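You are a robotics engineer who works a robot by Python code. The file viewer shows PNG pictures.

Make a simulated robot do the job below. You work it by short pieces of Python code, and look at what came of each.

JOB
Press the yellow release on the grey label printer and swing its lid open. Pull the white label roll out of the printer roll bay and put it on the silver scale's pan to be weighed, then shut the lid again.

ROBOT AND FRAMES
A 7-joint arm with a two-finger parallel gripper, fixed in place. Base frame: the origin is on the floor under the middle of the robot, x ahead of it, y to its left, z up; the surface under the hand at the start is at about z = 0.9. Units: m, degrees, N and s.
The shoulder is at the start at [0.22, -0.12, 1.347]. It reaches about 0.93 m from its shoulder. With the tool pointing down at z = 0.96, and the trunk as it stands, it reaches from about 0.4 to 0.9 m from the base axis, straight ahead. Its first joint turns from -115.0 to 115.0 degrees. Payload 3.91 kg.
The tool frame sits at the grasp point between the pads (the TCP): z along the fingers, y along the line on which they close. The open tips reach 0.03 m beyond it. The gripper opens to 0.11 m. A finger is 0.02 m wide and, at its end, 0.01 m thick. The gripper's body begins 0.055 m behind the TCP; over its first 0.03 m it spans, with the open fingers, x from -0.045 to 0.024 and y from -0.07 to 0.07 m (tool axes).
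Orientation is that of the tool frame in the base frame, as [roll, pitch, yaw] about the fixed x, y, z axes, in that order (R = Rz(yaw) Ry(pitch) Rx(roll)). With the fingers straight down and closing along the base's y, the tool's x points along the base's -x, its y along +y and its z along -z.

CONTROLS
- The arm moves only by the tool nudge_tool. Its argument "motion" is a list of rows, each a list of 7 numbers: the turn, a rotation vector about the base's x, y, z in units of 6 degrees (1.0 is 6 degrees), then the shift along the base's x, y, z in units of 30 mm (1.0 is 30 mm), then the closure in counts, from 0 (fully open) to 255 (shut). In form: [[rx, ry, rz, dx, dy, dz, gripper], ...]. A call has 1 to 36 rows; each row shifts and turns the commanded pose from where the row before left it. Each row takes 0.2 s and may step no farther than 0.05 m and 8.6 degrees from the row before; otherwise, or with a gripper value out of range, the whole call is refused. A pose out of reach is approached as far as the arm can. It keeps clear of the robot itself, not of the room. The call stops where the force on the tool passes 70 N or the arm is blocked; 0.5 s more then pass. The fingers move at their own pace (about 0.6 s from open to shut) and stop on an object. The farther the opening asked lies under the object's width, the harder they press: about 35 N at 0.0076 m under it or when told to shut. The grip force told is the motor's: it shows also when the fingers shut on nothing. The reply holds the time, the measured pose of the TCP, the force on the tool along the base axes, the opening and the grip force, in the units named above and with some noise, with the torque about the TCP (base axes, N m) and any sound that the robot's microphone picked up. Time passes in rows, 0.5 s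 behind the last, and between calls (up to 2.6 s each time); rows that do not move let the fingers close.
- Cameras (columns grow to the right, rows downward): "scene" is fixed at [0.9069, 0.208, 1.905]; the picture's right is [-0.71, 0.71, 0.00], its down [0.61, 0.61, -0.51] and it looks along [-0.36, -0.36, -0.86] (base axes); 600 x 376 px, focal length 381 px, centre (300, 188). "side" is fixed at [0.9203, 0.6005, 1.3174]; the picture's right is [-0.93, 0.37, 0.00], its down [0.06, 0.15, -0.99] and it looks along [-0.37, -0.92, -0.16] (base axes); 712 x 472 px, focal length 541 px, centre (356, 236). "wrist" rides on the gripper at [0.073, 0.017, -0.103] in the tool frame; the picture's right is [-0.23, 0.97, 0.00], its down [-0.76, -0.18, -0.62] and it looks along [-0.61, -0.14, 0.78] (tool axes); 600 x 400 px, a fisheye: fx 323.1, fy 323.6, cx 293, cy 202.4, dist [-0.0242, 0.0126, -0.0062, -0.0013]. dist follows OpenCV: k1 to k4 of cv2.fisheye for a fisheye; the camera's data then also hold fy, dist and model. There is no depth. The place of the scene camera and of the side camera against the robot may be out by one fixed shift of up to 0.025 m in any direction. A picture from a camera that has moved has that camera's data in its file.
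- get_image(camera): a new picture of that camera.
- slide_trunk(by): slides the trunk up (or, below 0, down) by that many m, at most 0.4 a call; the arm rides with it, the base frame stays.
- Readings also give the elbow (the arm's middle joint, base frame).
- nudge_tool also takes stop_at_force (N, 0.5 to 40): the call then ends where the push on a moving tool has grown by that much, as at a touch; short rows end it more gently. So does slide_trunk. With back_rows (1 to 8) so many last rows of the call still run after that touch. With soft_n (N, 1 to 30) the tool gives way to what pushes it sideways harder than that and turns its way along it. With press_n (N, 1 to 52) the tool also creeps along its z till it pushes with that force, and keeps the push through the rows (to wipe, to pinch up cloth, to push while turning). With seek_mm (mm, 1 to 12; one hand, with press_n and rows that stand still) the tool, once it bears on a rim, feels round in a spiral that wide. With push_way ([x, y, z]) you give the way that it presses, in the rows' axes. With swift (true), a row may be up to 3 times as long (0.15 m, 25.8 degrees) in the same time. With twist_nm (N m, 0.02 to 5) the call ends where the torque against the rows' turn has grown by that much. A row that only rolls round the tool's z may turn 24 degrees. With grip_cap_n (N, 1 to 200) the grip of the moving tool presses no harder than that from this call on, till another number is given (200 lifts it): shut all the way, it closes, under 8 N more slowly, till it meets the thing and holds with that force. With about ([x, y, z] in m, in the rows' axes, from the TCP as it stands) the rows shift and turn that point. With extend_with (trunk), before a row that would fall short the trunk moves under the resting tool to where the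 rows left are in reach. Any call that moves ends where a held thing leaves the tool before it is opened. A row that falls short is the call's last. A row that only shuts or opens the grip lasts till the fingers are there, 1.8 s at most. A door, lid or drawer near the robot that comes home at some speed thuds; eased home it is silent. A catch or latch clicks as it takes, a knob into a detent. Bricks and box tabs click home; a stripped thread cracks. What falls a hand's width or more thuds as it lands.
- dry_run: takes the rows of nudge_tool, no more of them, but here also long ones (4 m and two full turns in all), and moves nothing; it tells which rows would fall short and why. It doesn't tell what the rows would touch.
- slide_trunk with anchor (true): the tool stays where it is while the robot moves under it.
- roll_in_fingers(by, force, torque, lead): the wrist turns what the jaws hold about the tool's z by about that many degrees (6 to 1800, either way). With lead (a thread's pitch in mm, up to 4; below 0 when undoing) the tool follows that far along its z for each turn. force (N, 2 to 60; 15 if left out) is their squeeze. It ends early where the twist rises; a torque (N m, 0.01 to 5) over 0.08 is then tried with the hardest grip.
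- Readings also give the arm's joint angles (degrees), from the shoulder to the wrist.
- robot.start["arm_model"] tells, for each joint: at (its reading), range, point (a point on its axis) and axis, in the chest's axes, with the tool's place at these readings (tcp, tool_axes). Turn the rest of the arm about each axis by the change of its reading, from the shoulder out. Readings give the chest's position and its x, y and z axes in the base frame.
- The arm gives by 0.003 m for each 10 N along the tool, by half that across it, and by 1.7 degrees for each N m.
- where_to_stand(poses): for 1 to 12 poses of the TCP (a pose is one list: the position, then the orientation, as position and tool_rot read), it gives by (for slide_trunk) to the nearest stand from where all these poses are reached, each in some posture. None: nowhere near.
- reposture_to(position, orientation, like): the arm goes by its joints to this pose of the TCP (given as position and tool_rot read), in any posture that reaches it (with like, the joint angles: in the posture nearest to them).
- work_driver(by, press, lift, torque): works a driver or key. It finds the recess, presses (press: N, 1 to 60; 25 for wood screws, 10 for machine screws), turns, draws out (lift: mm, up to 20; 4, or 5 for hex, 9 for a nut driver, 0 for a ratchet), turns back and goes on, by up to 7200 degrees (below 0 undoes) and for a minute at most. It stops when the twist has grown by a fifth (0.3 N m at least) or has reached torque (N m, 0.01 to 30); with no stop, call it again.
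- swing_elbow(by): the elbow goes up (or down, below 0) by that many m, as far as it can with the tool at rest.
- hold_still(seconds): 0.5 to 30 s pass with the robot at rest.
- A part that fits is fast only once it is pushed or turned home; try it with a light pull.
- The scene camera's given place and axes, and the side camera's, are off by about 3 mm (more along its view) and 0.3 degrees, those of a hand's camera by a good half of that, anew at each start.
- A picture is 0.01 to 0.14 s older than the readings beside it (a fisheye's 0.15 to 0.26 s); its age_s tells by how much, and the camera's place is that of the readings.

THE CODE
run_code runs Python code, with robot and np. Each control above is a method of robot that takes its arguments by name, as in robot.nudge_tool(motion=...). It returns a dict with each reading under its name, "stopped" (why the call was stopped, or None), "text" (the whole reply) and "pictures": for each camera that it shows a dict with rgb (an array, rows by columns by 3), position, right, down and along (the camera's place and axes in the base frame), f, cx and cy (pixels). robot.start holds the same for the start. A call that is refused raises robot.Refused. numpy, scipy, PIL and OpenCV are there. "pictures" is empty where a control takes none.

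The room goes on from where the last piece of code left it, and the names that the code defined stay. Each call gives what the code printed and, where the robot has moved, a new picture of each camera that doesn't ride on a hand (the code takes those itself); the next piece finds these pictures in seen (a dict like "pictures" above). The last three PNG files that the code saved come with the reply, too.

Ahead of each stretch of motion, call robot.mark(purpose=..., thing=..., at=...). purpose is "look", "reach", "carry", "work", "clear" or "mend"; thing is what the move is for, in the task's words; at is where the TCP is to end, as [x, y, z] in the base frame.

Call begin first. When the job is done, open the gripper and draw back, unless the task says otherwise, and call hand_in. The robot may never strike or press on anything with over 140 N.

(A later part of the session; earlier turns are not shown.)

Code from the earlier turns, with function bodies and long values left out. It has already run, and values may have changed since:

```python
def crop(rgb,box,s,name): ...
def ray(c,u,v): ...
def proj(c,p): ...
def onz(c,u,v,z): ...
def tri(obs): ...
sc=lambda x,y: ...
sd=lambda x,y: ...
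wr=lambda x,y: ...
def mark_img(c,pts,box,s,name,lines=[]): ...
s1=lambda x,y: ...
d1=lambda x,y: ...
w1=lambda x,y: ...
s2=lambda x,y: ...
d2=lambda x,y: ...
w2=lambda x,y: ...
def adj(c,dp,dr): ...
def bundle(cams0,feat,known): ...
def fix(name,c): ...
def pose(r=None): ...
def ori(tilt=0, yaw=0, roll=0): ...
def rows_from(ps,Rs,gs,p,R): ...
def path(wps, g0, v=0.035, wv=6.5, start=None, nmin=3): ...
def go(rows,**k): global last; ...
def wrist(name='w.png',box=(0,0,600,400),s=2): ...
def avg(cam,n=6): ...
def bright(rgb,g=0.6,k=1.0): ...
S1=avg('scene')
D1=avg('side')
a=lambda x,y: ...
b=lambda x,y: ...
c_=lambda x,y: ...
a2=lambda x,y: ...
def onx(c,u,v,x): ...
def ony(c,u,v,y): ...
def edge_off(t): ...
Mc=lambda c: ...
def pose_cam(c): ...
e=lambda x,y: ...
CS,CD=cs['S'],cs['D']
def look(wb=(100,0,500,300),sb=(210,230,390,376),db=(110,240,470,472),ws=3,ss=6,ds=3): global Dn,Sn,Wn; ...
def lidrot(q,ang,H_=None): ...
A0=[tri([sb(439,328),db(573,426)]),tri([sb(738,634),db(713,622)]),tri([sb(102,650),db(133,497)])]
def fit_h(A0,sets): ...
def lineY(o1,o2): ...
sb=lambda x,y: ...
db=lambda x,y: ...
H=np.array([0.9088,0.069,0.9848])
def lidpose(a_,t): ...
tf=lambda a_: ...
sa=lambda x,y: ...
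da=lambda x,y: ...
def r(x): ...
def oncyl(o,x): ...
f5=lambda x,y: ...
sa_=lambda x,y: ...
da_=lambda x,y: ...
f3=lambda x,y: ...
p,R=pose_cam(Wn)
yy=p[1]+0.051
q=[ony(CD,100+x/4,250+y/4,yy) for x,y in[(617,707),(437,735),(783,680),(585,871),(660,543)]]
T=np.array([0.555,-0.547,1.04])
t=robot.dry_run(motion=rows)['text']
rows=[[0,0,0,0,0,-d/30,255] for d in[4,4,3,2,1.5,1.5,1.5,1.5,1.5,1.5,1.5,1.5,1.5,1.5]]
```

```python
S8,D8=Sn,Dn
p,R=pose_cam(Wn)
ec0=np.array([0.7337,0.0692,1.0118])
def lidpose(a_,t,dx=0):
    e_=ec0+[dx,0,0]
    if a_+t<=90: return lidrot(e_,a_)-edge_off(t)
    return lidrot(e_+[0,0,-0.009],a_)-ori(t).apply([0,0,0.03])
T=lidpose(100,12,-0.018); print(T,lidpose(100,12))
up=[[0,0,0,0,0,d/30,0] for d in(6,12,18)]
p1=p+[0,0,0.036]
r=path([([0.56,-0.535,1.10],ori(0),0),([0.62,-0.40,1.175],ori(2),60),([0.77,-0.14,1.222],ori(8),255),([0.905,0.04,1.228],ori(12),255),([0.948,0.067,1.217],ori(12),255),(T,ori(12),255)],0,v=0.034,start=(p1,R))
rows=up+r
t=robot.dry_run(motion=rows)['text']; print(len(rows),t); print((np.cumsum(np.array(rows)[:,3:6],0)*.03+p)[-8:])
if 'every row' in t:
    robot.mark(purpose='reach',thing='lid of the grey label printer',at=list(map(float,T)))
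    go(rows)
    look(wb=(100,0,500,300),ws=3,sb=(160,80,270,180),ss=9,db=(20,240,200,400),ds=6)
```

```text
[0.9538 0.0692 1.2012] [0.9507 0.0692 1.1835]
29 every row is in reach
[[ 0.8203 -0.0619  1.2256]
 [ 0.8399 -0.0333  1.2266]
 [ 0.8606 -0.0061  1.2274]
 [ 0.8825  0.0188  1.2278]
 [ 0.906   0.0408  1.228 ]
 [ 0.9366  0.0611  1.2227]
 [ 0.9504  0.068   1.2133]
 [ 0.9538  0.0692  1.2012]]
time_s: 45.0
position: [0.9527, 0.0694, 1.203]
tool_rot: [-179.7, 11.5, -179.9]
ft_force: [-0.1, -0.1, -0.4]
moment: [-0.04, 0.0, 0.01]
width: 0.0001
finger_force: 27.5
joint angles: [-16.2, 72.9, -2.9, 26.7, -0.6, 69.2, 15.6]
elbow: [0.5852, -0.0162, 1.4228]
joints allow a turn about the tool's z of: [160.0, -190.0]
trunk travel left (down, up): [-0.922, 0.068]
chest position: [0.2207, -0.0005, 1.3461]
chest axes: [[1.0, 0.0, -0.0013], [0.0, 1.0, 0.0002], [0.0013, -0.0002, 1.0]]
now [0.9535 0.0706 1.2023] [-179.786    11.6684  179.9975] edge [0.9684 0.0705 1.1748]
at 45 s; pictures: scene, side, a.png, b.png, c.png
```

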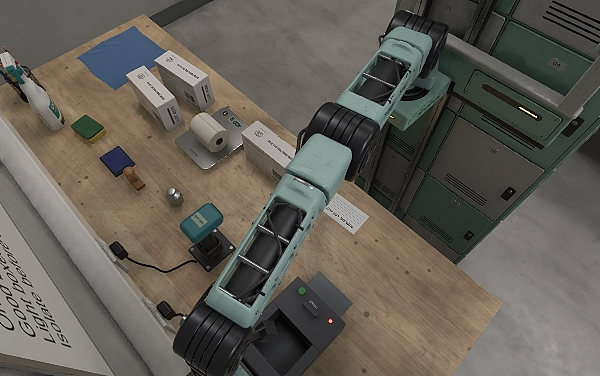

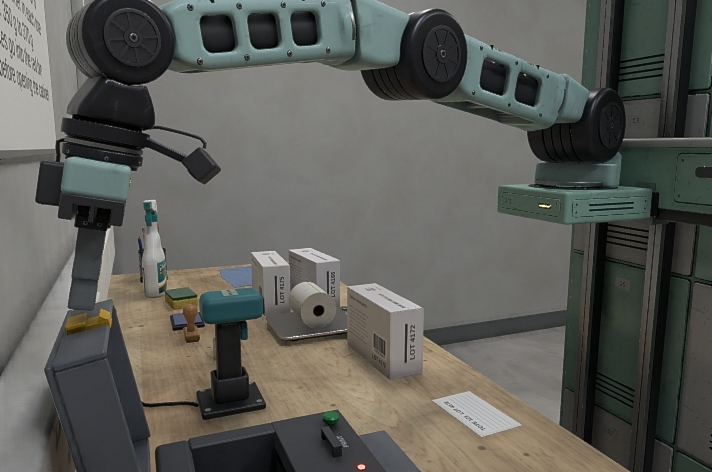

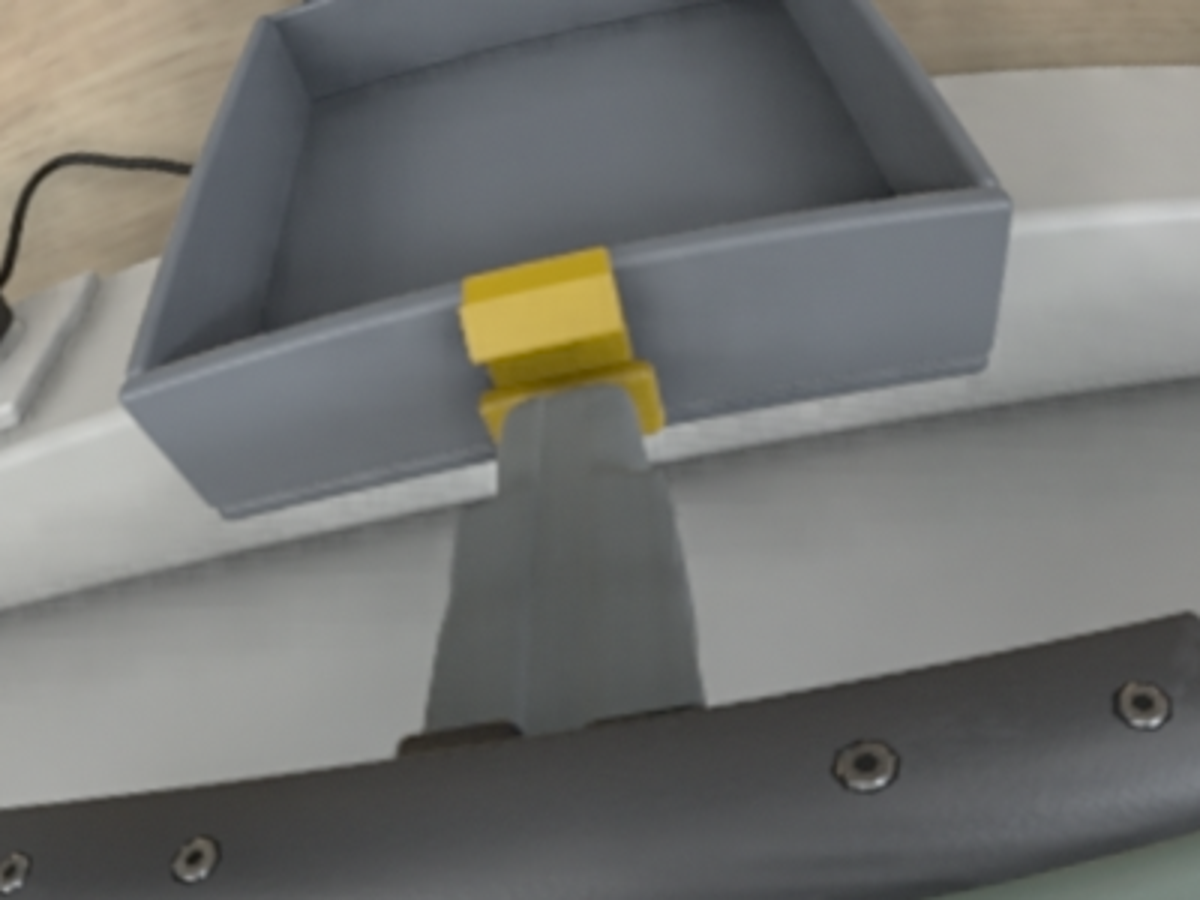

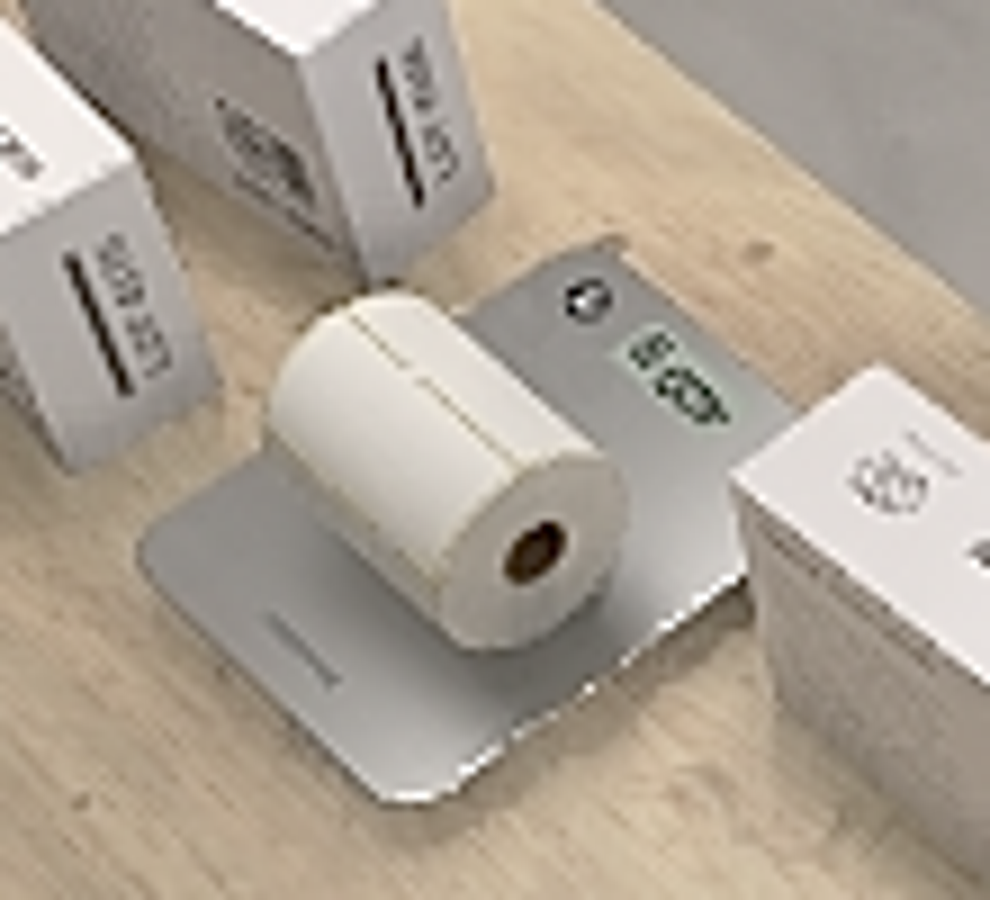

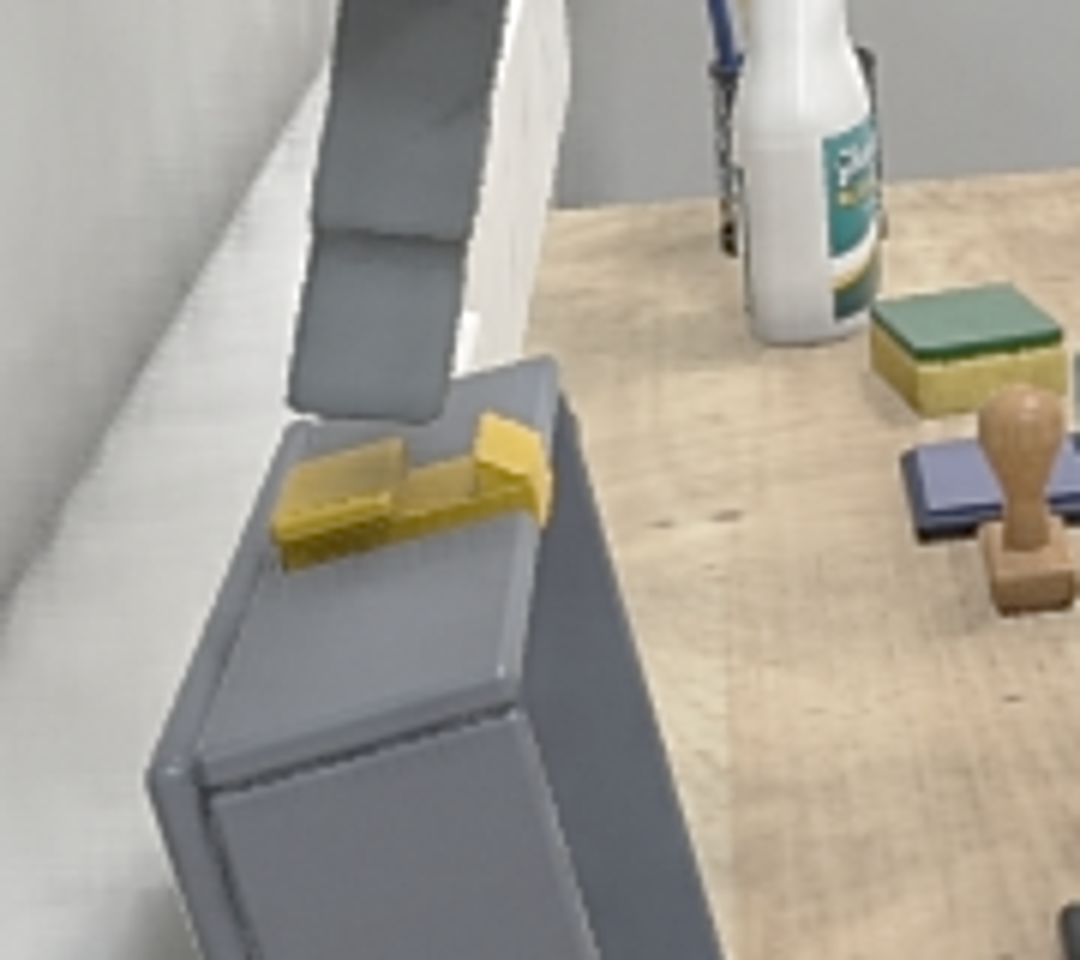

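```python
p,R=pose_cam(Wn)
tf=lambda a_:float(np.interp(a_,[0,53,80,100],[40,27,12,11.7]))
seq=[(100,-0.012),(100,-0.006),(100,-0.002),(100,0.0005),(99,0.001),(97,0.001),(94,0.001),(90,0.001),(85.5,0.0005),(81,0),(76.5,0),(72,0),(68,0),(65.5,0),(64,0)]
ps=[lidpose(a_,tf(a_),d) for a_,d in seq]; Rs=[ori(tf(a_)) for a_,d in seq]
robot.mark(purpose='work',thing='lid of the grey label printer',at=list(map(float,lidpose(0,40))))
go(rows_from(ps,Rs,[255]*len(ps),p,R)); cmd=(ps[-1],Rs[-1]); print(cmd[0])
look(sb=(170,220,380,376),ss=5,db=(60,200,420,472))
```

```text
time_s: 48.4
position: [0.8349, 0.0696, 1.181]
tool_rot: [-180.0, 21.2, 179.9]
ft_force: [-1.8, -1.0, 4.5]
moment: [-0.01, -0.06, -0.04]
width: 0.0001
finger_force: 27.7
joint angles: [-24.5, 46.8, -7.8, 87.8, -3.3, 25.7, 22.9]
elbow: [0.4988, 0.0022, 1.5788]
joints allow a turn about the tool's z of: [200.0, -240.0]
trunk travel left (down, up): [-0.922, 0.068]
chest position: [0.2215, 0.0, 1.3468]
chest axes: [[1.0, 0.0, -0.0008], [0.0, 1.0, 0.0002], [0.0008, -0.0002, 1.0]]
[0.8372 0.0692 1.1788]
now [0.8356 0.0692 1.1811] [179.9344  21.2243 179.8766] edge [0.8548 0.0692 1.1563]
at 48 s; pictures: scene, side, a.png, b.png, c.png
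```

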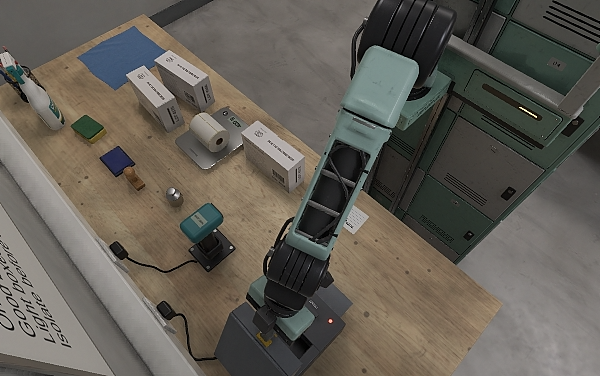

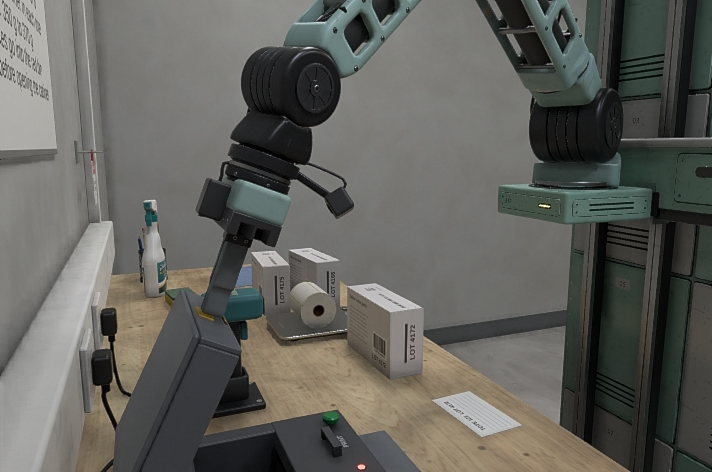

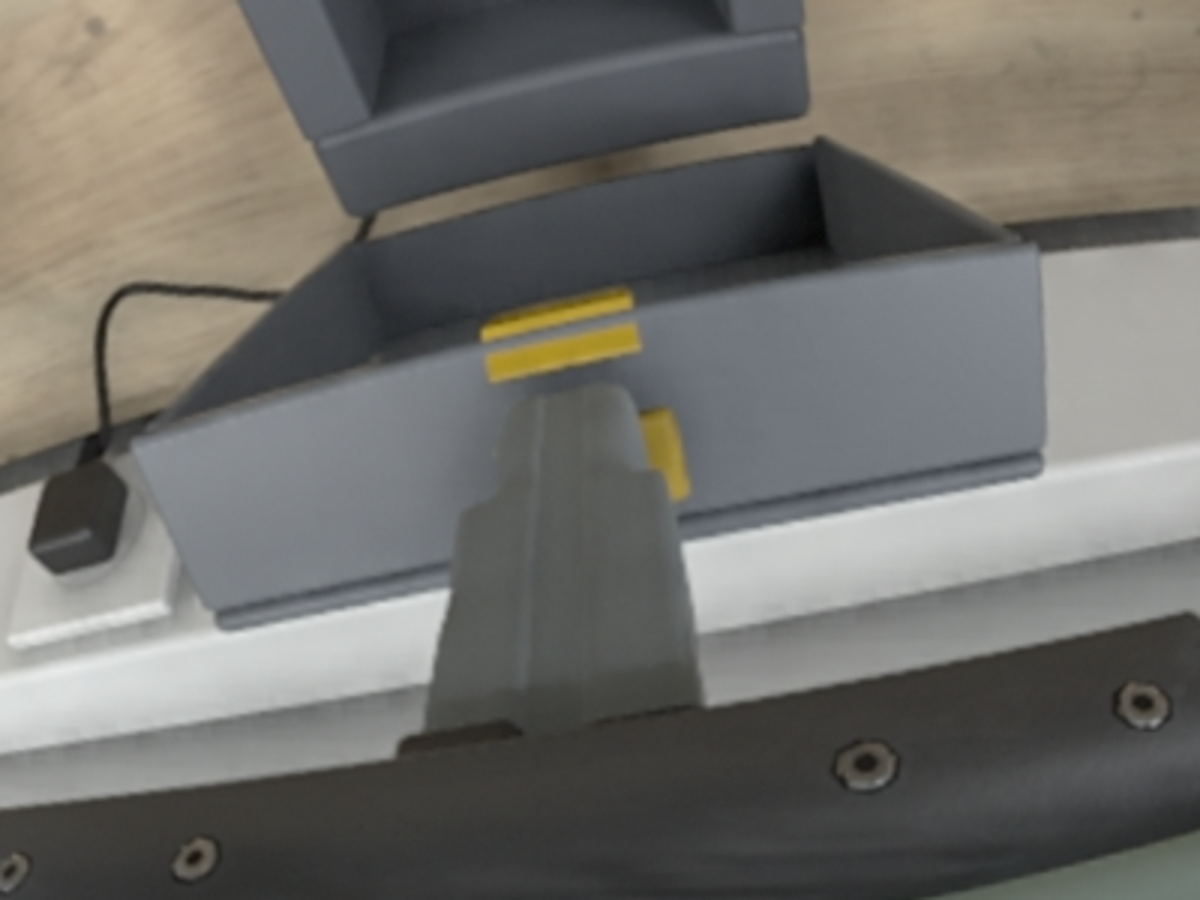

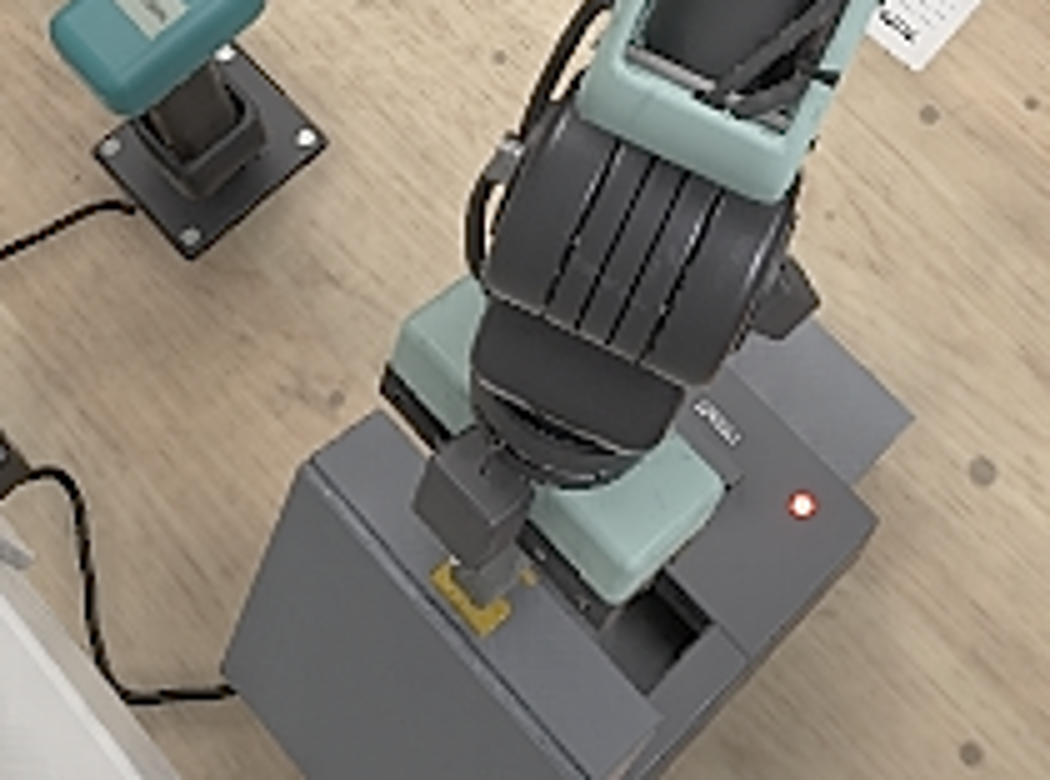

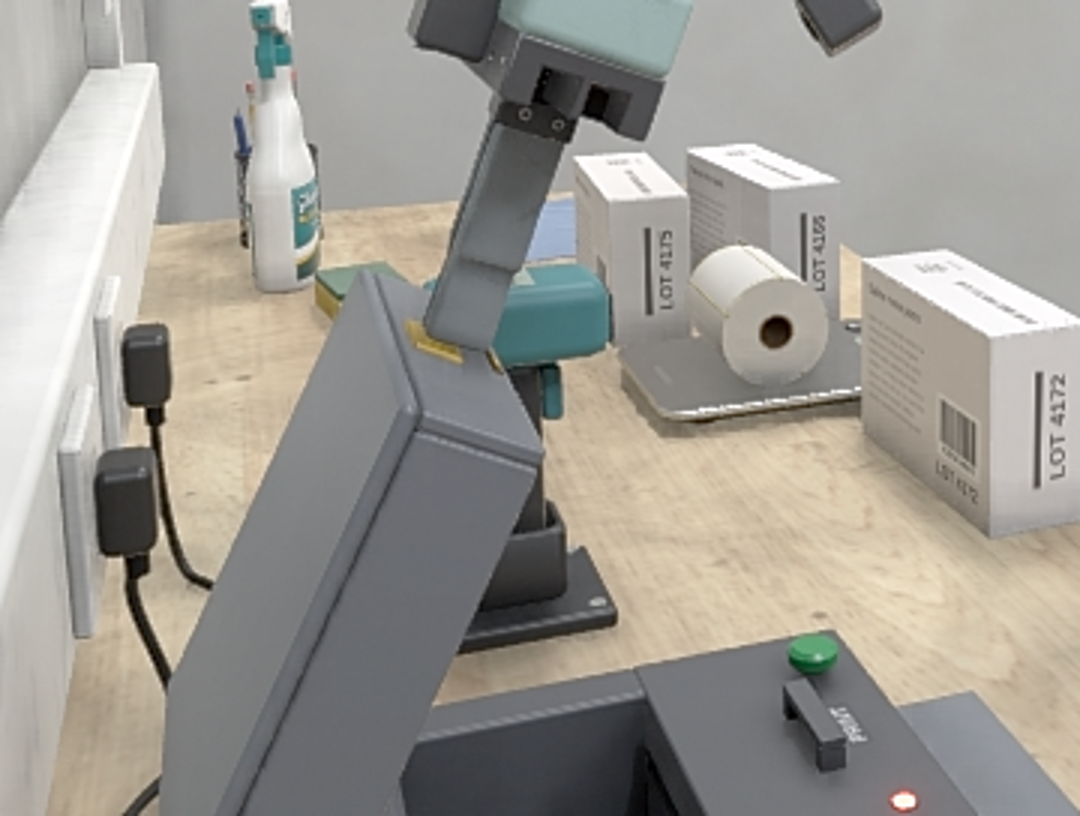

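```python
q=ony(CD,60+413/3,200+405/3,0.149)-H; q0=A0[1][0]-H
th=np.degrees(np.arctan2(q[2],-q[0])-np.arctan2(q0[2],-q0[0])); p,R=pose_cam(Wn); print(th,lidrot(p+R.apply([-0.009,0,0.03]),-th))
angs=[62.5,59.5,55.5,51,46.5,42,37.5,33,28.5,24,19.5,15.5,12,9,6.5,4.5,3,1.8,0.8,0]
ps=[lidpose(a_,tf(a_),np.interp(a_,[0,15,55,64],[0.002,0.002,0.001,0])) for a_ in angs]; Rs=[ori(tf(a_)) for a_ in angs]
go(rows_from(ps,Rs,[255]*len(ps),*cmd)); cmd=(ps[-1],Rs[-1]); print(cmd[0])
look()
```

```text
63.34360008896336 [0.7313 0.0692 1.0135]
time_s: 52.7
position: [0.7057, 0.0699, 1.0282]
tool_rot: [-179.9, 39.7, -179.8]
ft_force: [-6.6, -0.6, -0.7]
moment: [-0.01, 0.11, -0.01]
width: 0.0001
finger_force: 27.4
joint angles: [-49.9, 61.3, -24.9, 119.1, 9.0, -28.9, 34.1]
elbow: [0.4588, 0.1393, 1.5006]
joints allow a turn about the tool's z of: [260.0, -220.0]
trunk travel left (down, up): [-0.922, 0.068]
chest position: [0.2213, 0.0003, 1.3468]
chest axes: [[1.0, 0.0, -0.0007], [0.0, 1.0, 0.0], [0.0007, 0.0, 1.0]]
heard: click
[0.7095 0.0692 1.029 ]
now [0.7063 0.0695 1.029 ] [ 179.9255   39.6925 -179.9227] edge [0.7324 0.0696 1.0116]
at 53 s; pictures: scene, side, a.png, b.png, c.png
```

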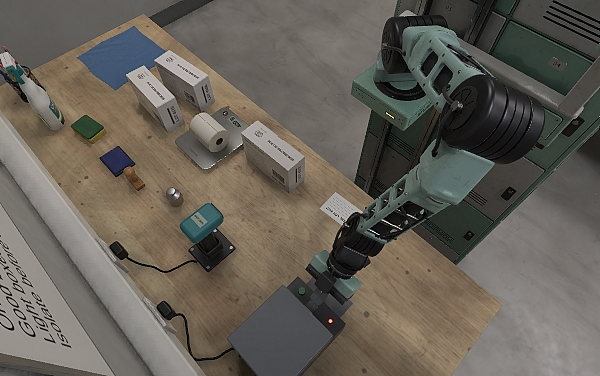

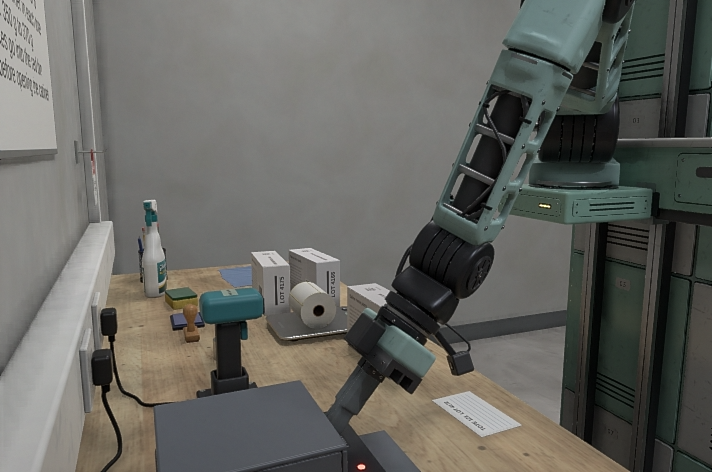

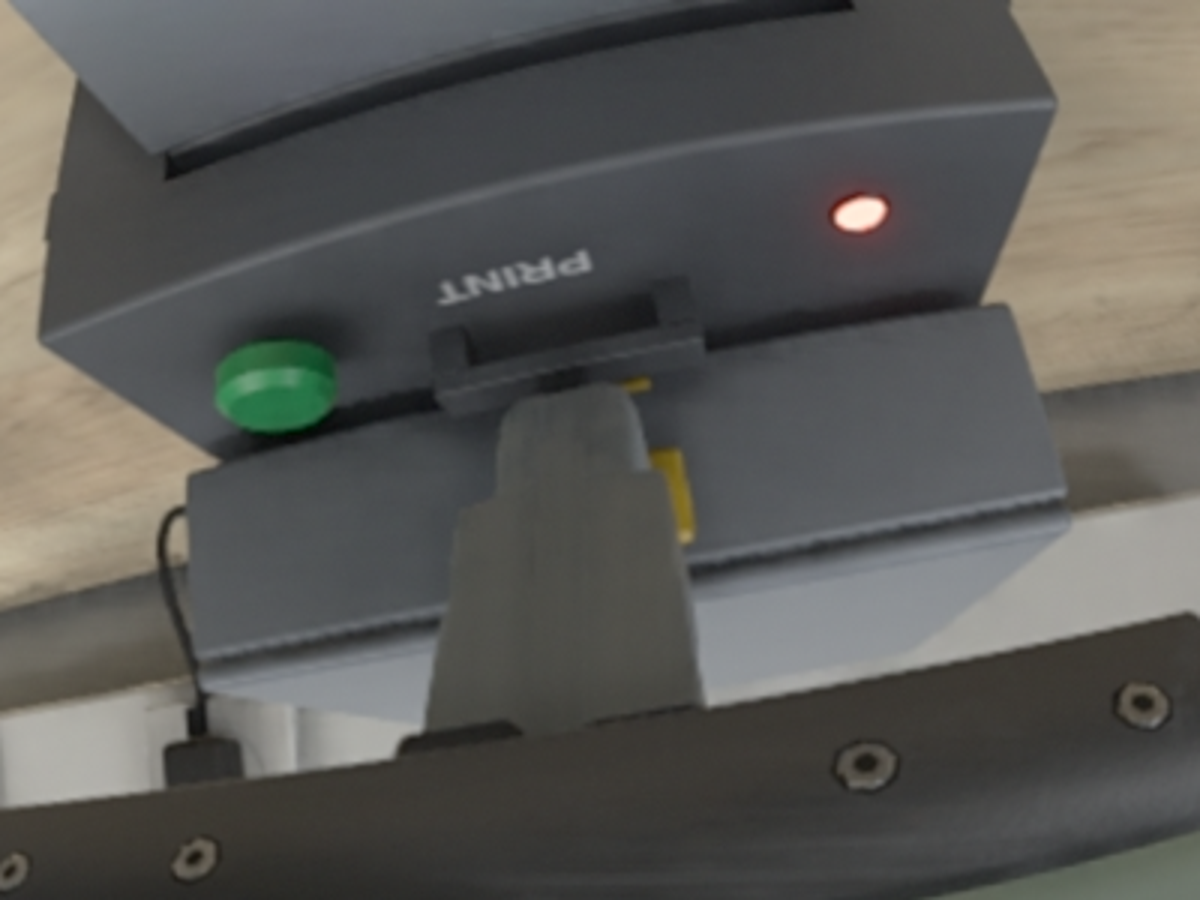

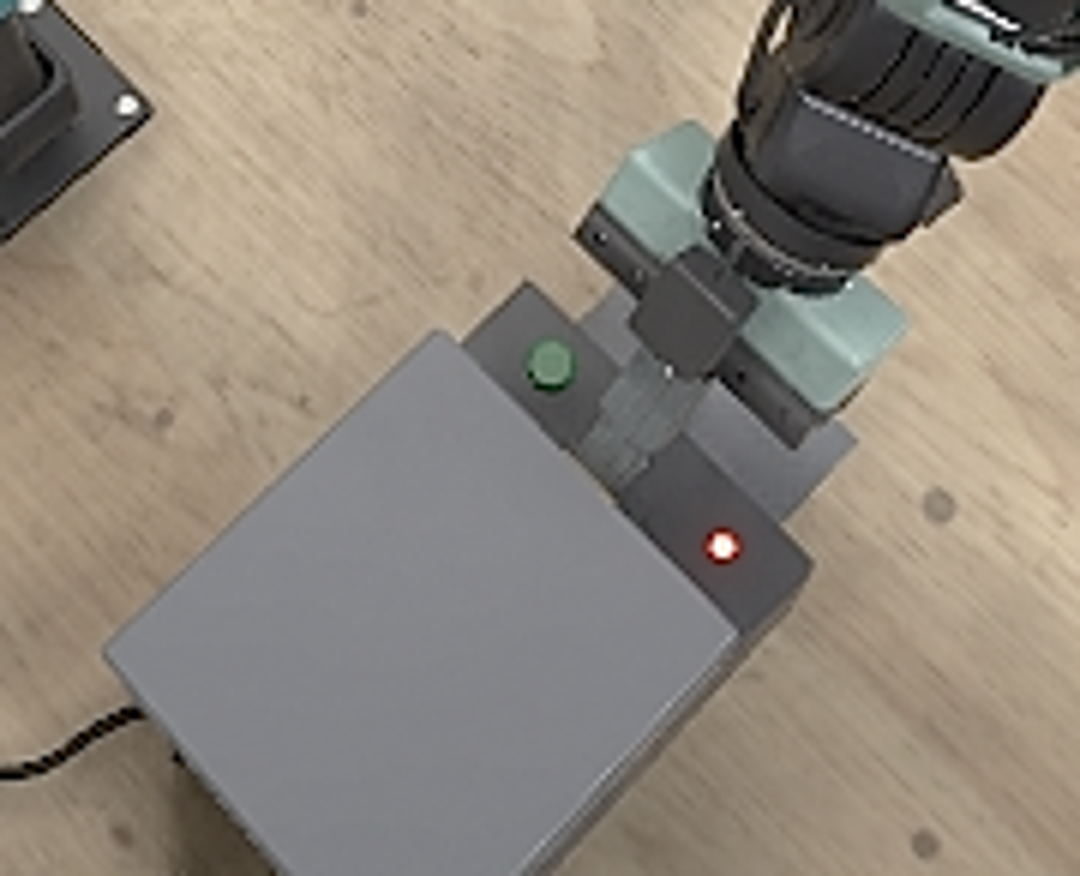

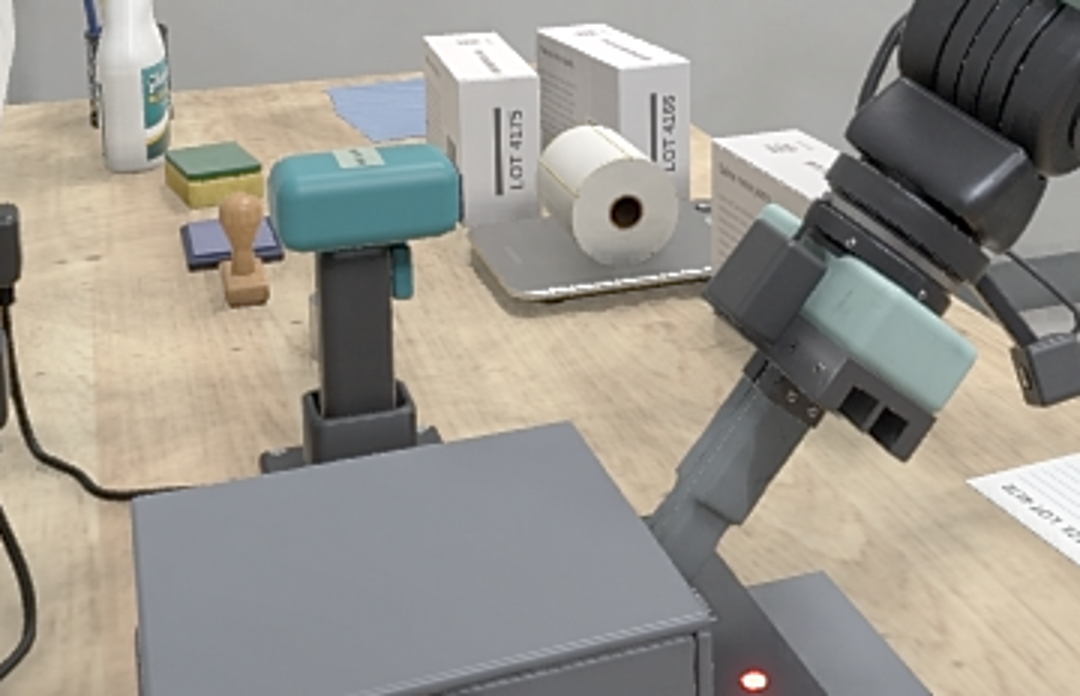

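```python
go([[0,0,0,0,0,-d/30,255] for d in(1.5,1.3,1.0)]+[[0,0,0,0,0,0,255]])
robot.mark(purpose='clear',thing='lid of the grey label printer',at=[0.688,0.069,1.03])
go([[0,0,0,-dx/30,0,dz/30,255] for dx,dz in((2,0),(3,0),(3,0),(3,0),(5,1),(5,3))])
look(wb=(150,30,450,250),ws=4)
```

```text
time_s: 53.6
position: [0.705, 0.0681, 1.0246]
tool_rot: [-179.9, 39.8, -179.8]
ft_force: [-6.2, -0.1, 0.4]
moment: [-0.02, 0.11, 0.02]
width: 0.0001
finger_force: 26.9
joint angles: [-49.8, 61.8, -24.8, 118.9, 9.1, -29.3, 34.2]
elbow: [0.4592, 0.1383, 1.494]
joints allow a turn about the tool's z of: [260.0, -220.0]
trunk travel left (down, up): [-0.922, 0.068]
chest position: [0.2213, 0.0003, 1.3468]
chest axes: [[1.0, 0.0, -0.0007], [0.0, 1.0, 0.0], [0.0007, 0.0, 1.0]]
time_s: 55.2
position: [0.6869, 0.0691, 1.0297]
tool_rot: [180.0, 40.1, -180.0]
ft_force: [0.7, 0.3, -0.5]
moment: [-0.01, 0.01, -0.02]
width: 0.0001
finger_force: 27.5
joint angles: [-51.6, 60.9, -24.8, 122.2, 10.6, -31.5, 34.2]
elbow: [0.4521, 0.1446, 1.5006]
joints allow a turn about the tool's z of: [260.0, -220.0]
trunk travel left (down, up): [-0.922, 0.068]
chest position: [0.2217, 0.0003, 1.3467]
chest axes: [[1.0, 0.0, -0.0009], [0.0, 1.0, 0.0], [0.0009, 0.0, 1.0]]
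now [0.6881 0.07   1.0296] [ 179.9823   40.0535 -179.931 ] edge [0.7143 0.07   1.0124]
at 55 s; pictures: scene, side, a.png, b.png, c.png
```

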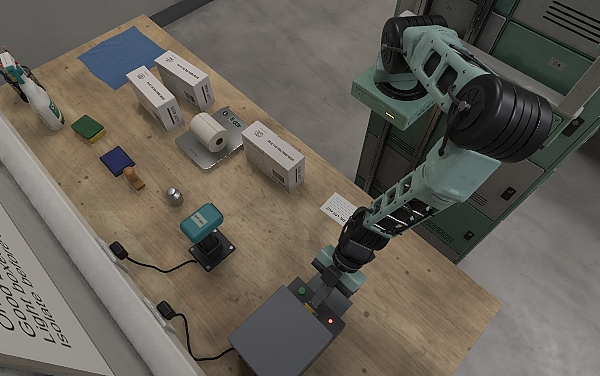

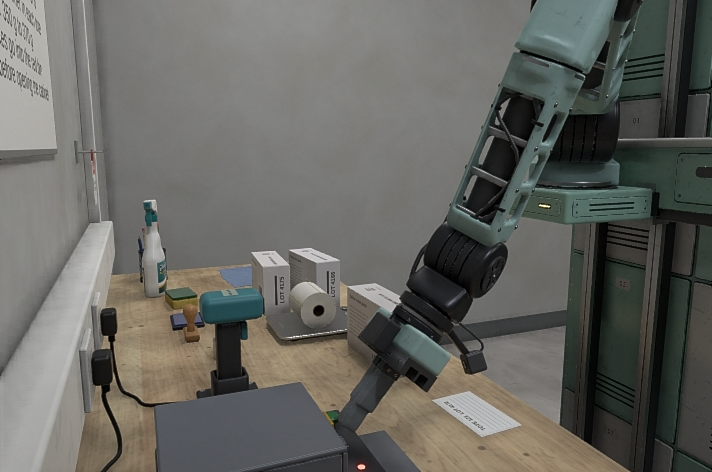

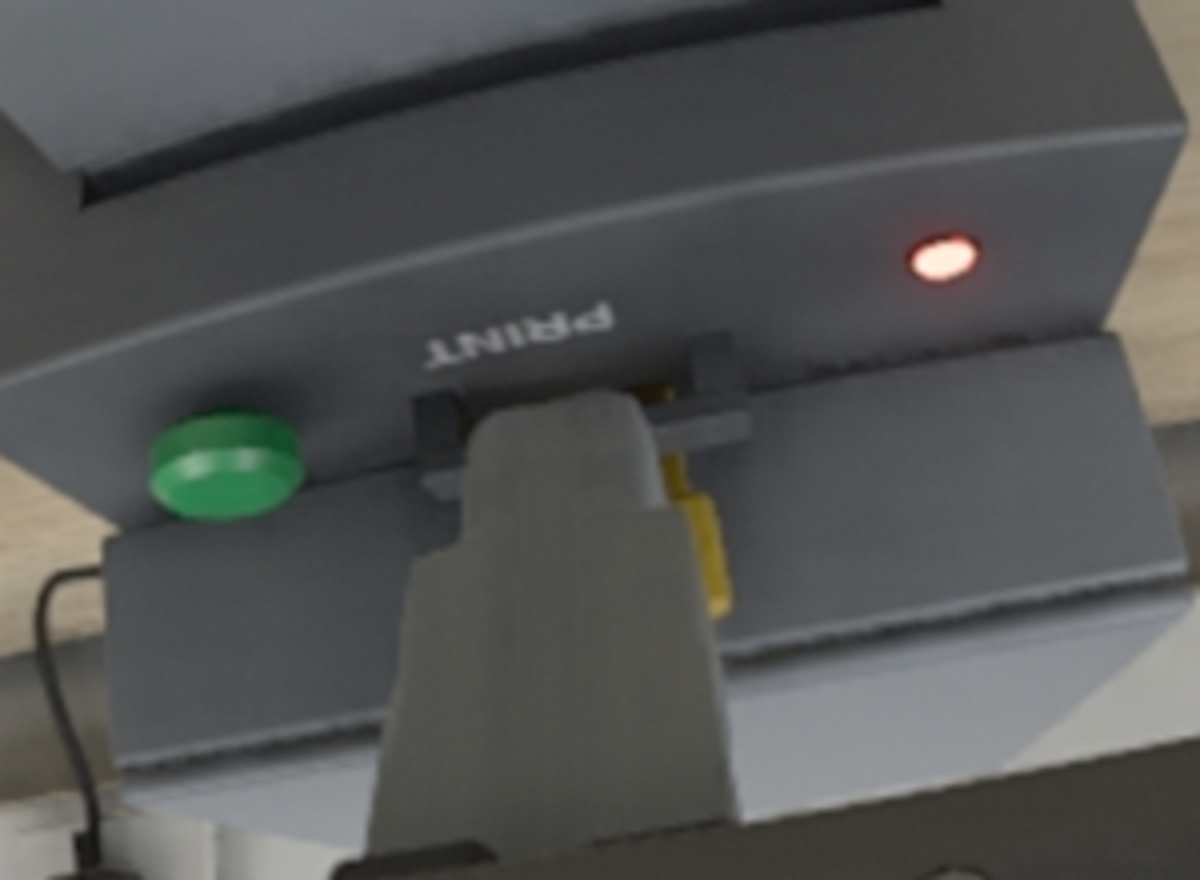

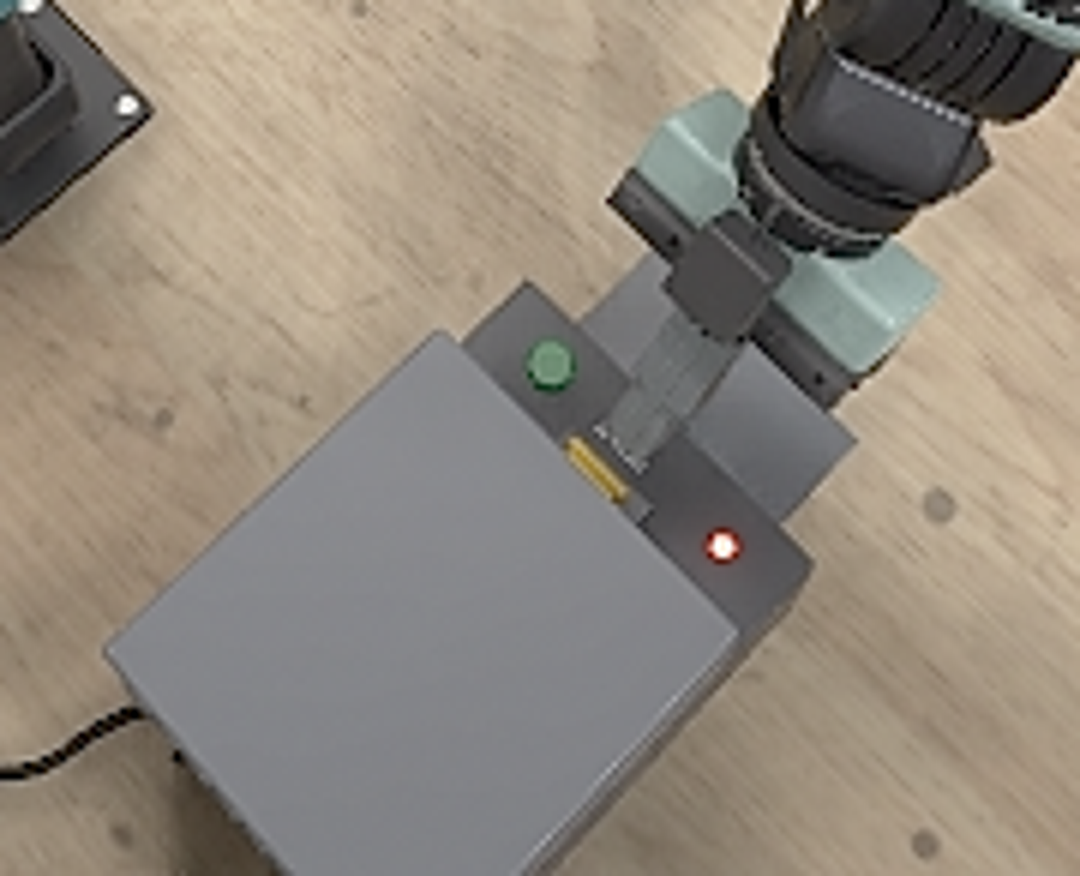

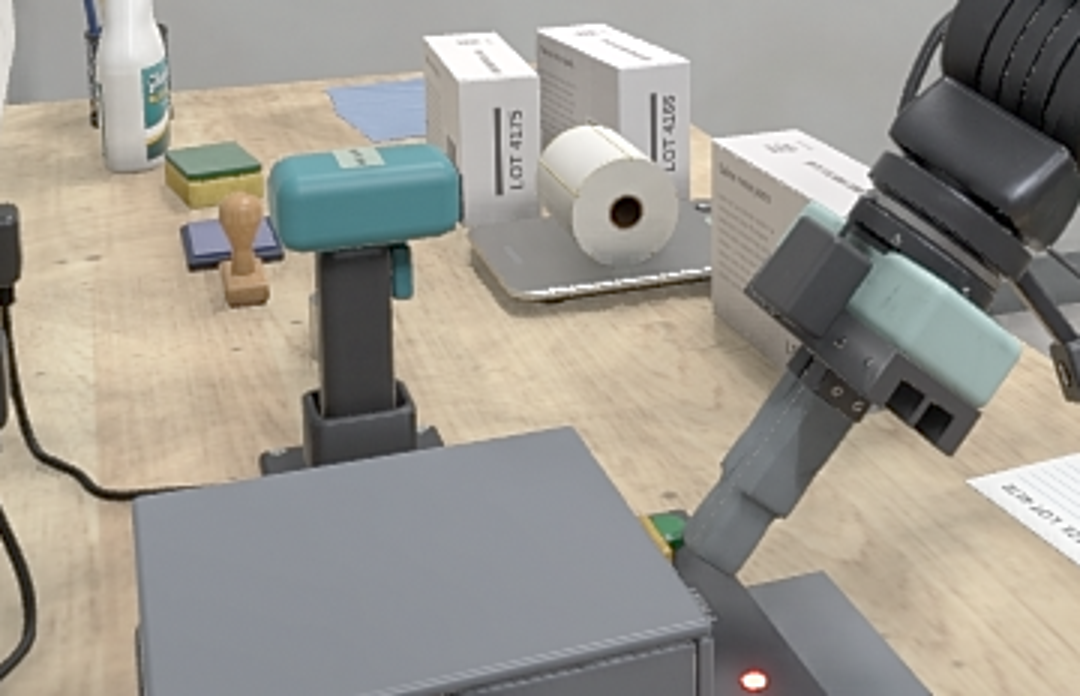

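```python
p,R=pose_cam(Wn)
T=[0.62,0.06,1.17]
robot.mark(purpose='clear',thing='grey label printer',at=T)
go(path([([0.665,0.068,1.07],ori(36),255),([0.635,0.063,1.135],ori(28),0),(T,ori(24),0)],255,v=0.028,start=(p,R)))
Wn=avg('wrist'); Sn=avg('scene'); Dn=avg('side')
def pair(c0,c1,box,s,name):
    x0,y0,x1,y1=box
    im=np.hstack([bright(c['rgb'][y0:y1,x0:x1],.7,1.4) for c in(c0,c1)]); crop(im,(0,0,im.shape[1],im.shape[0]),s,name)
pair(D1,Dn,(280,370,380,472),7,'a.png'); pair(S1,Sn,(275,270,355,345),9,'b.png'); pair(D8,Dn,(260,260,370,350),6,'c.png')
```

```text
time_s: 57.8
position: [0.6179, 0.059, 1.1682]
tool_rot: [-179.9, 24.2, -179.9]
ft_force: [-0.1, -0.5, 0.3]
moment: [-0.03, -0.03, -0.03]
width: 0.1098
finger_force: 0.0
joint angles: [-51.1, 30.8, -24.8, 132.6, 2.7, -1.8, 28.9]
elbow: [0.3757, 0.0463, 1.658]
joints allow a turn about the tool's z of: [230.0, -300.0]
trunk travel left (down, up): [-0.922, 0.068]
chest position: [0.2215, 0.0001, 1.3467]
chest axes: [[1.0, 0.0, -0.0008], [0.0, 1.0, 0.0001], [0.0008, -0.0001, 1.0]]
at 58 s; pictures: scene, side, a.png, b.png, c.png
```

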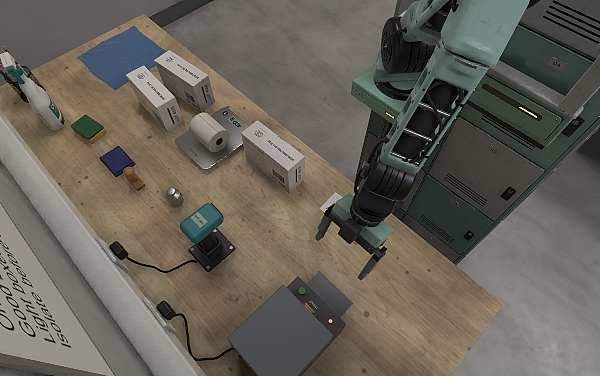

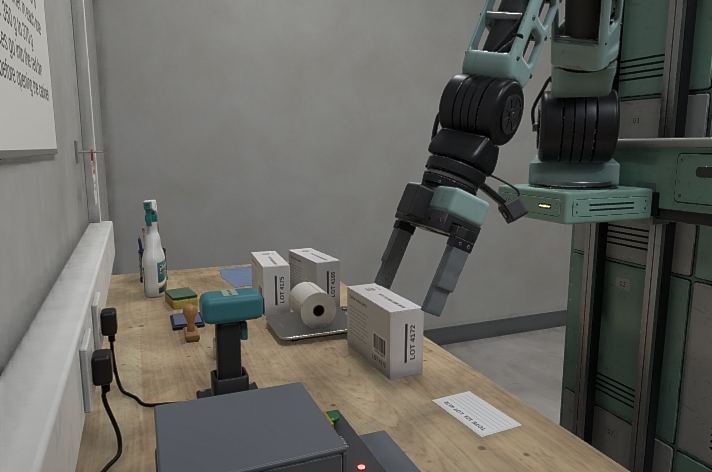

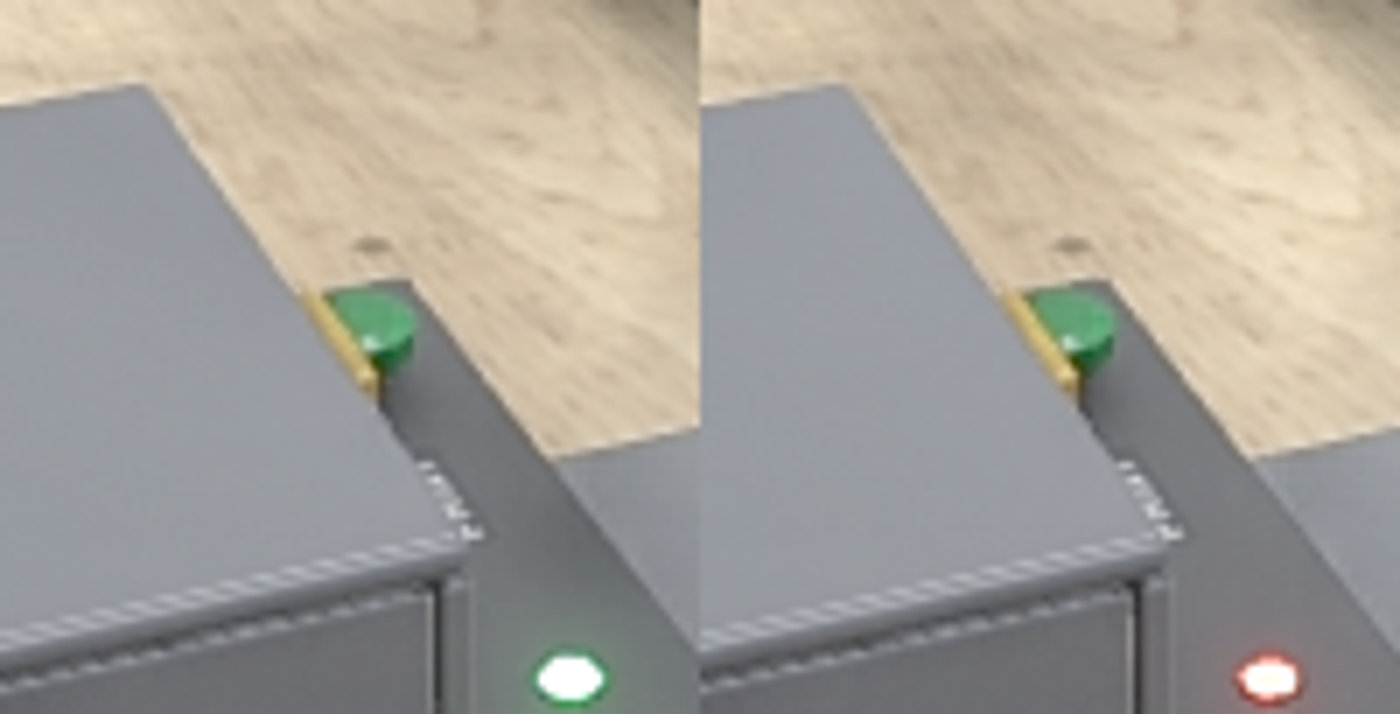

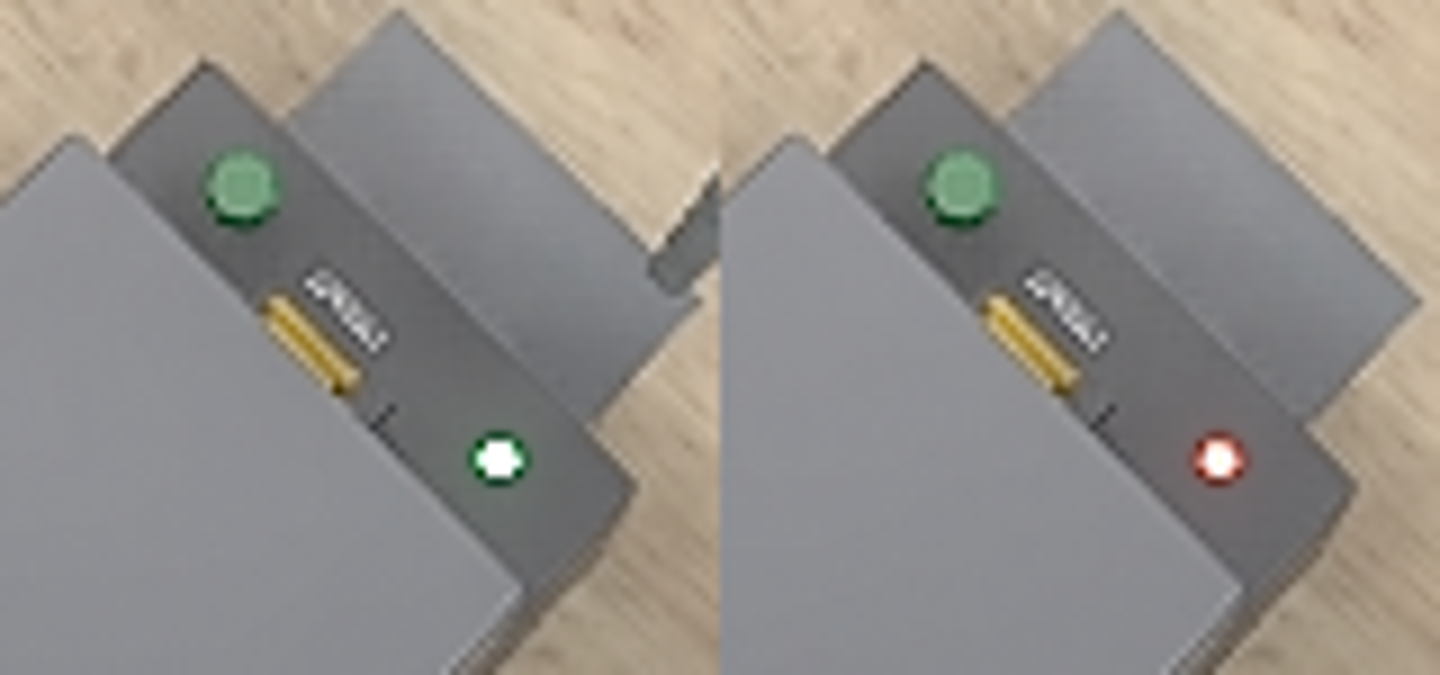

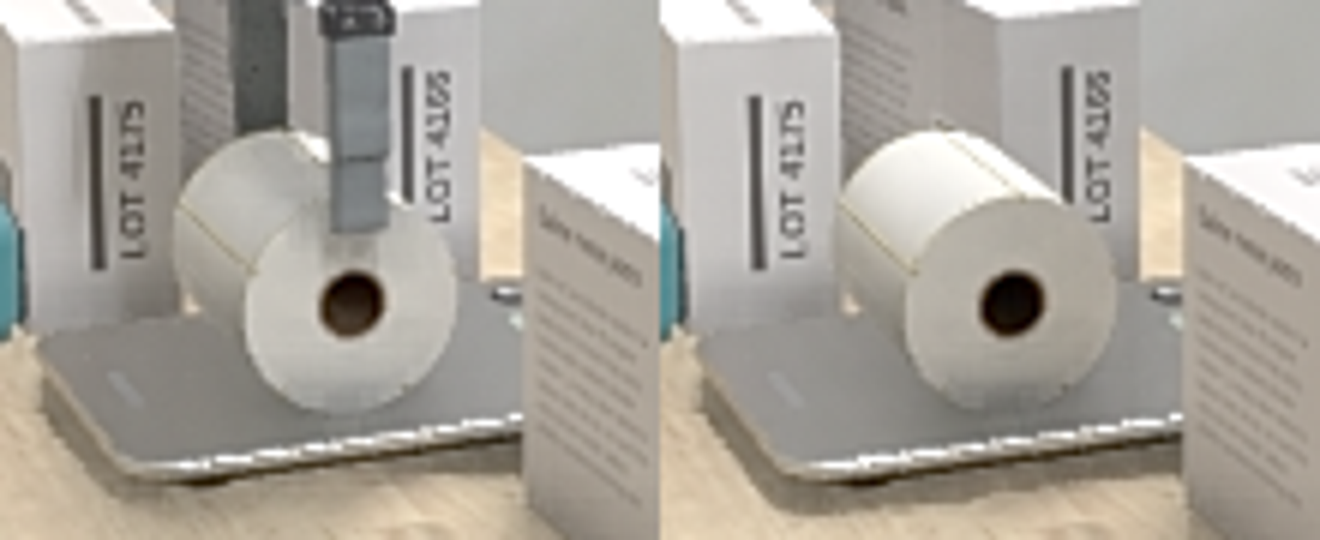

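Request:
hand_in()

```text
Handed in.
```

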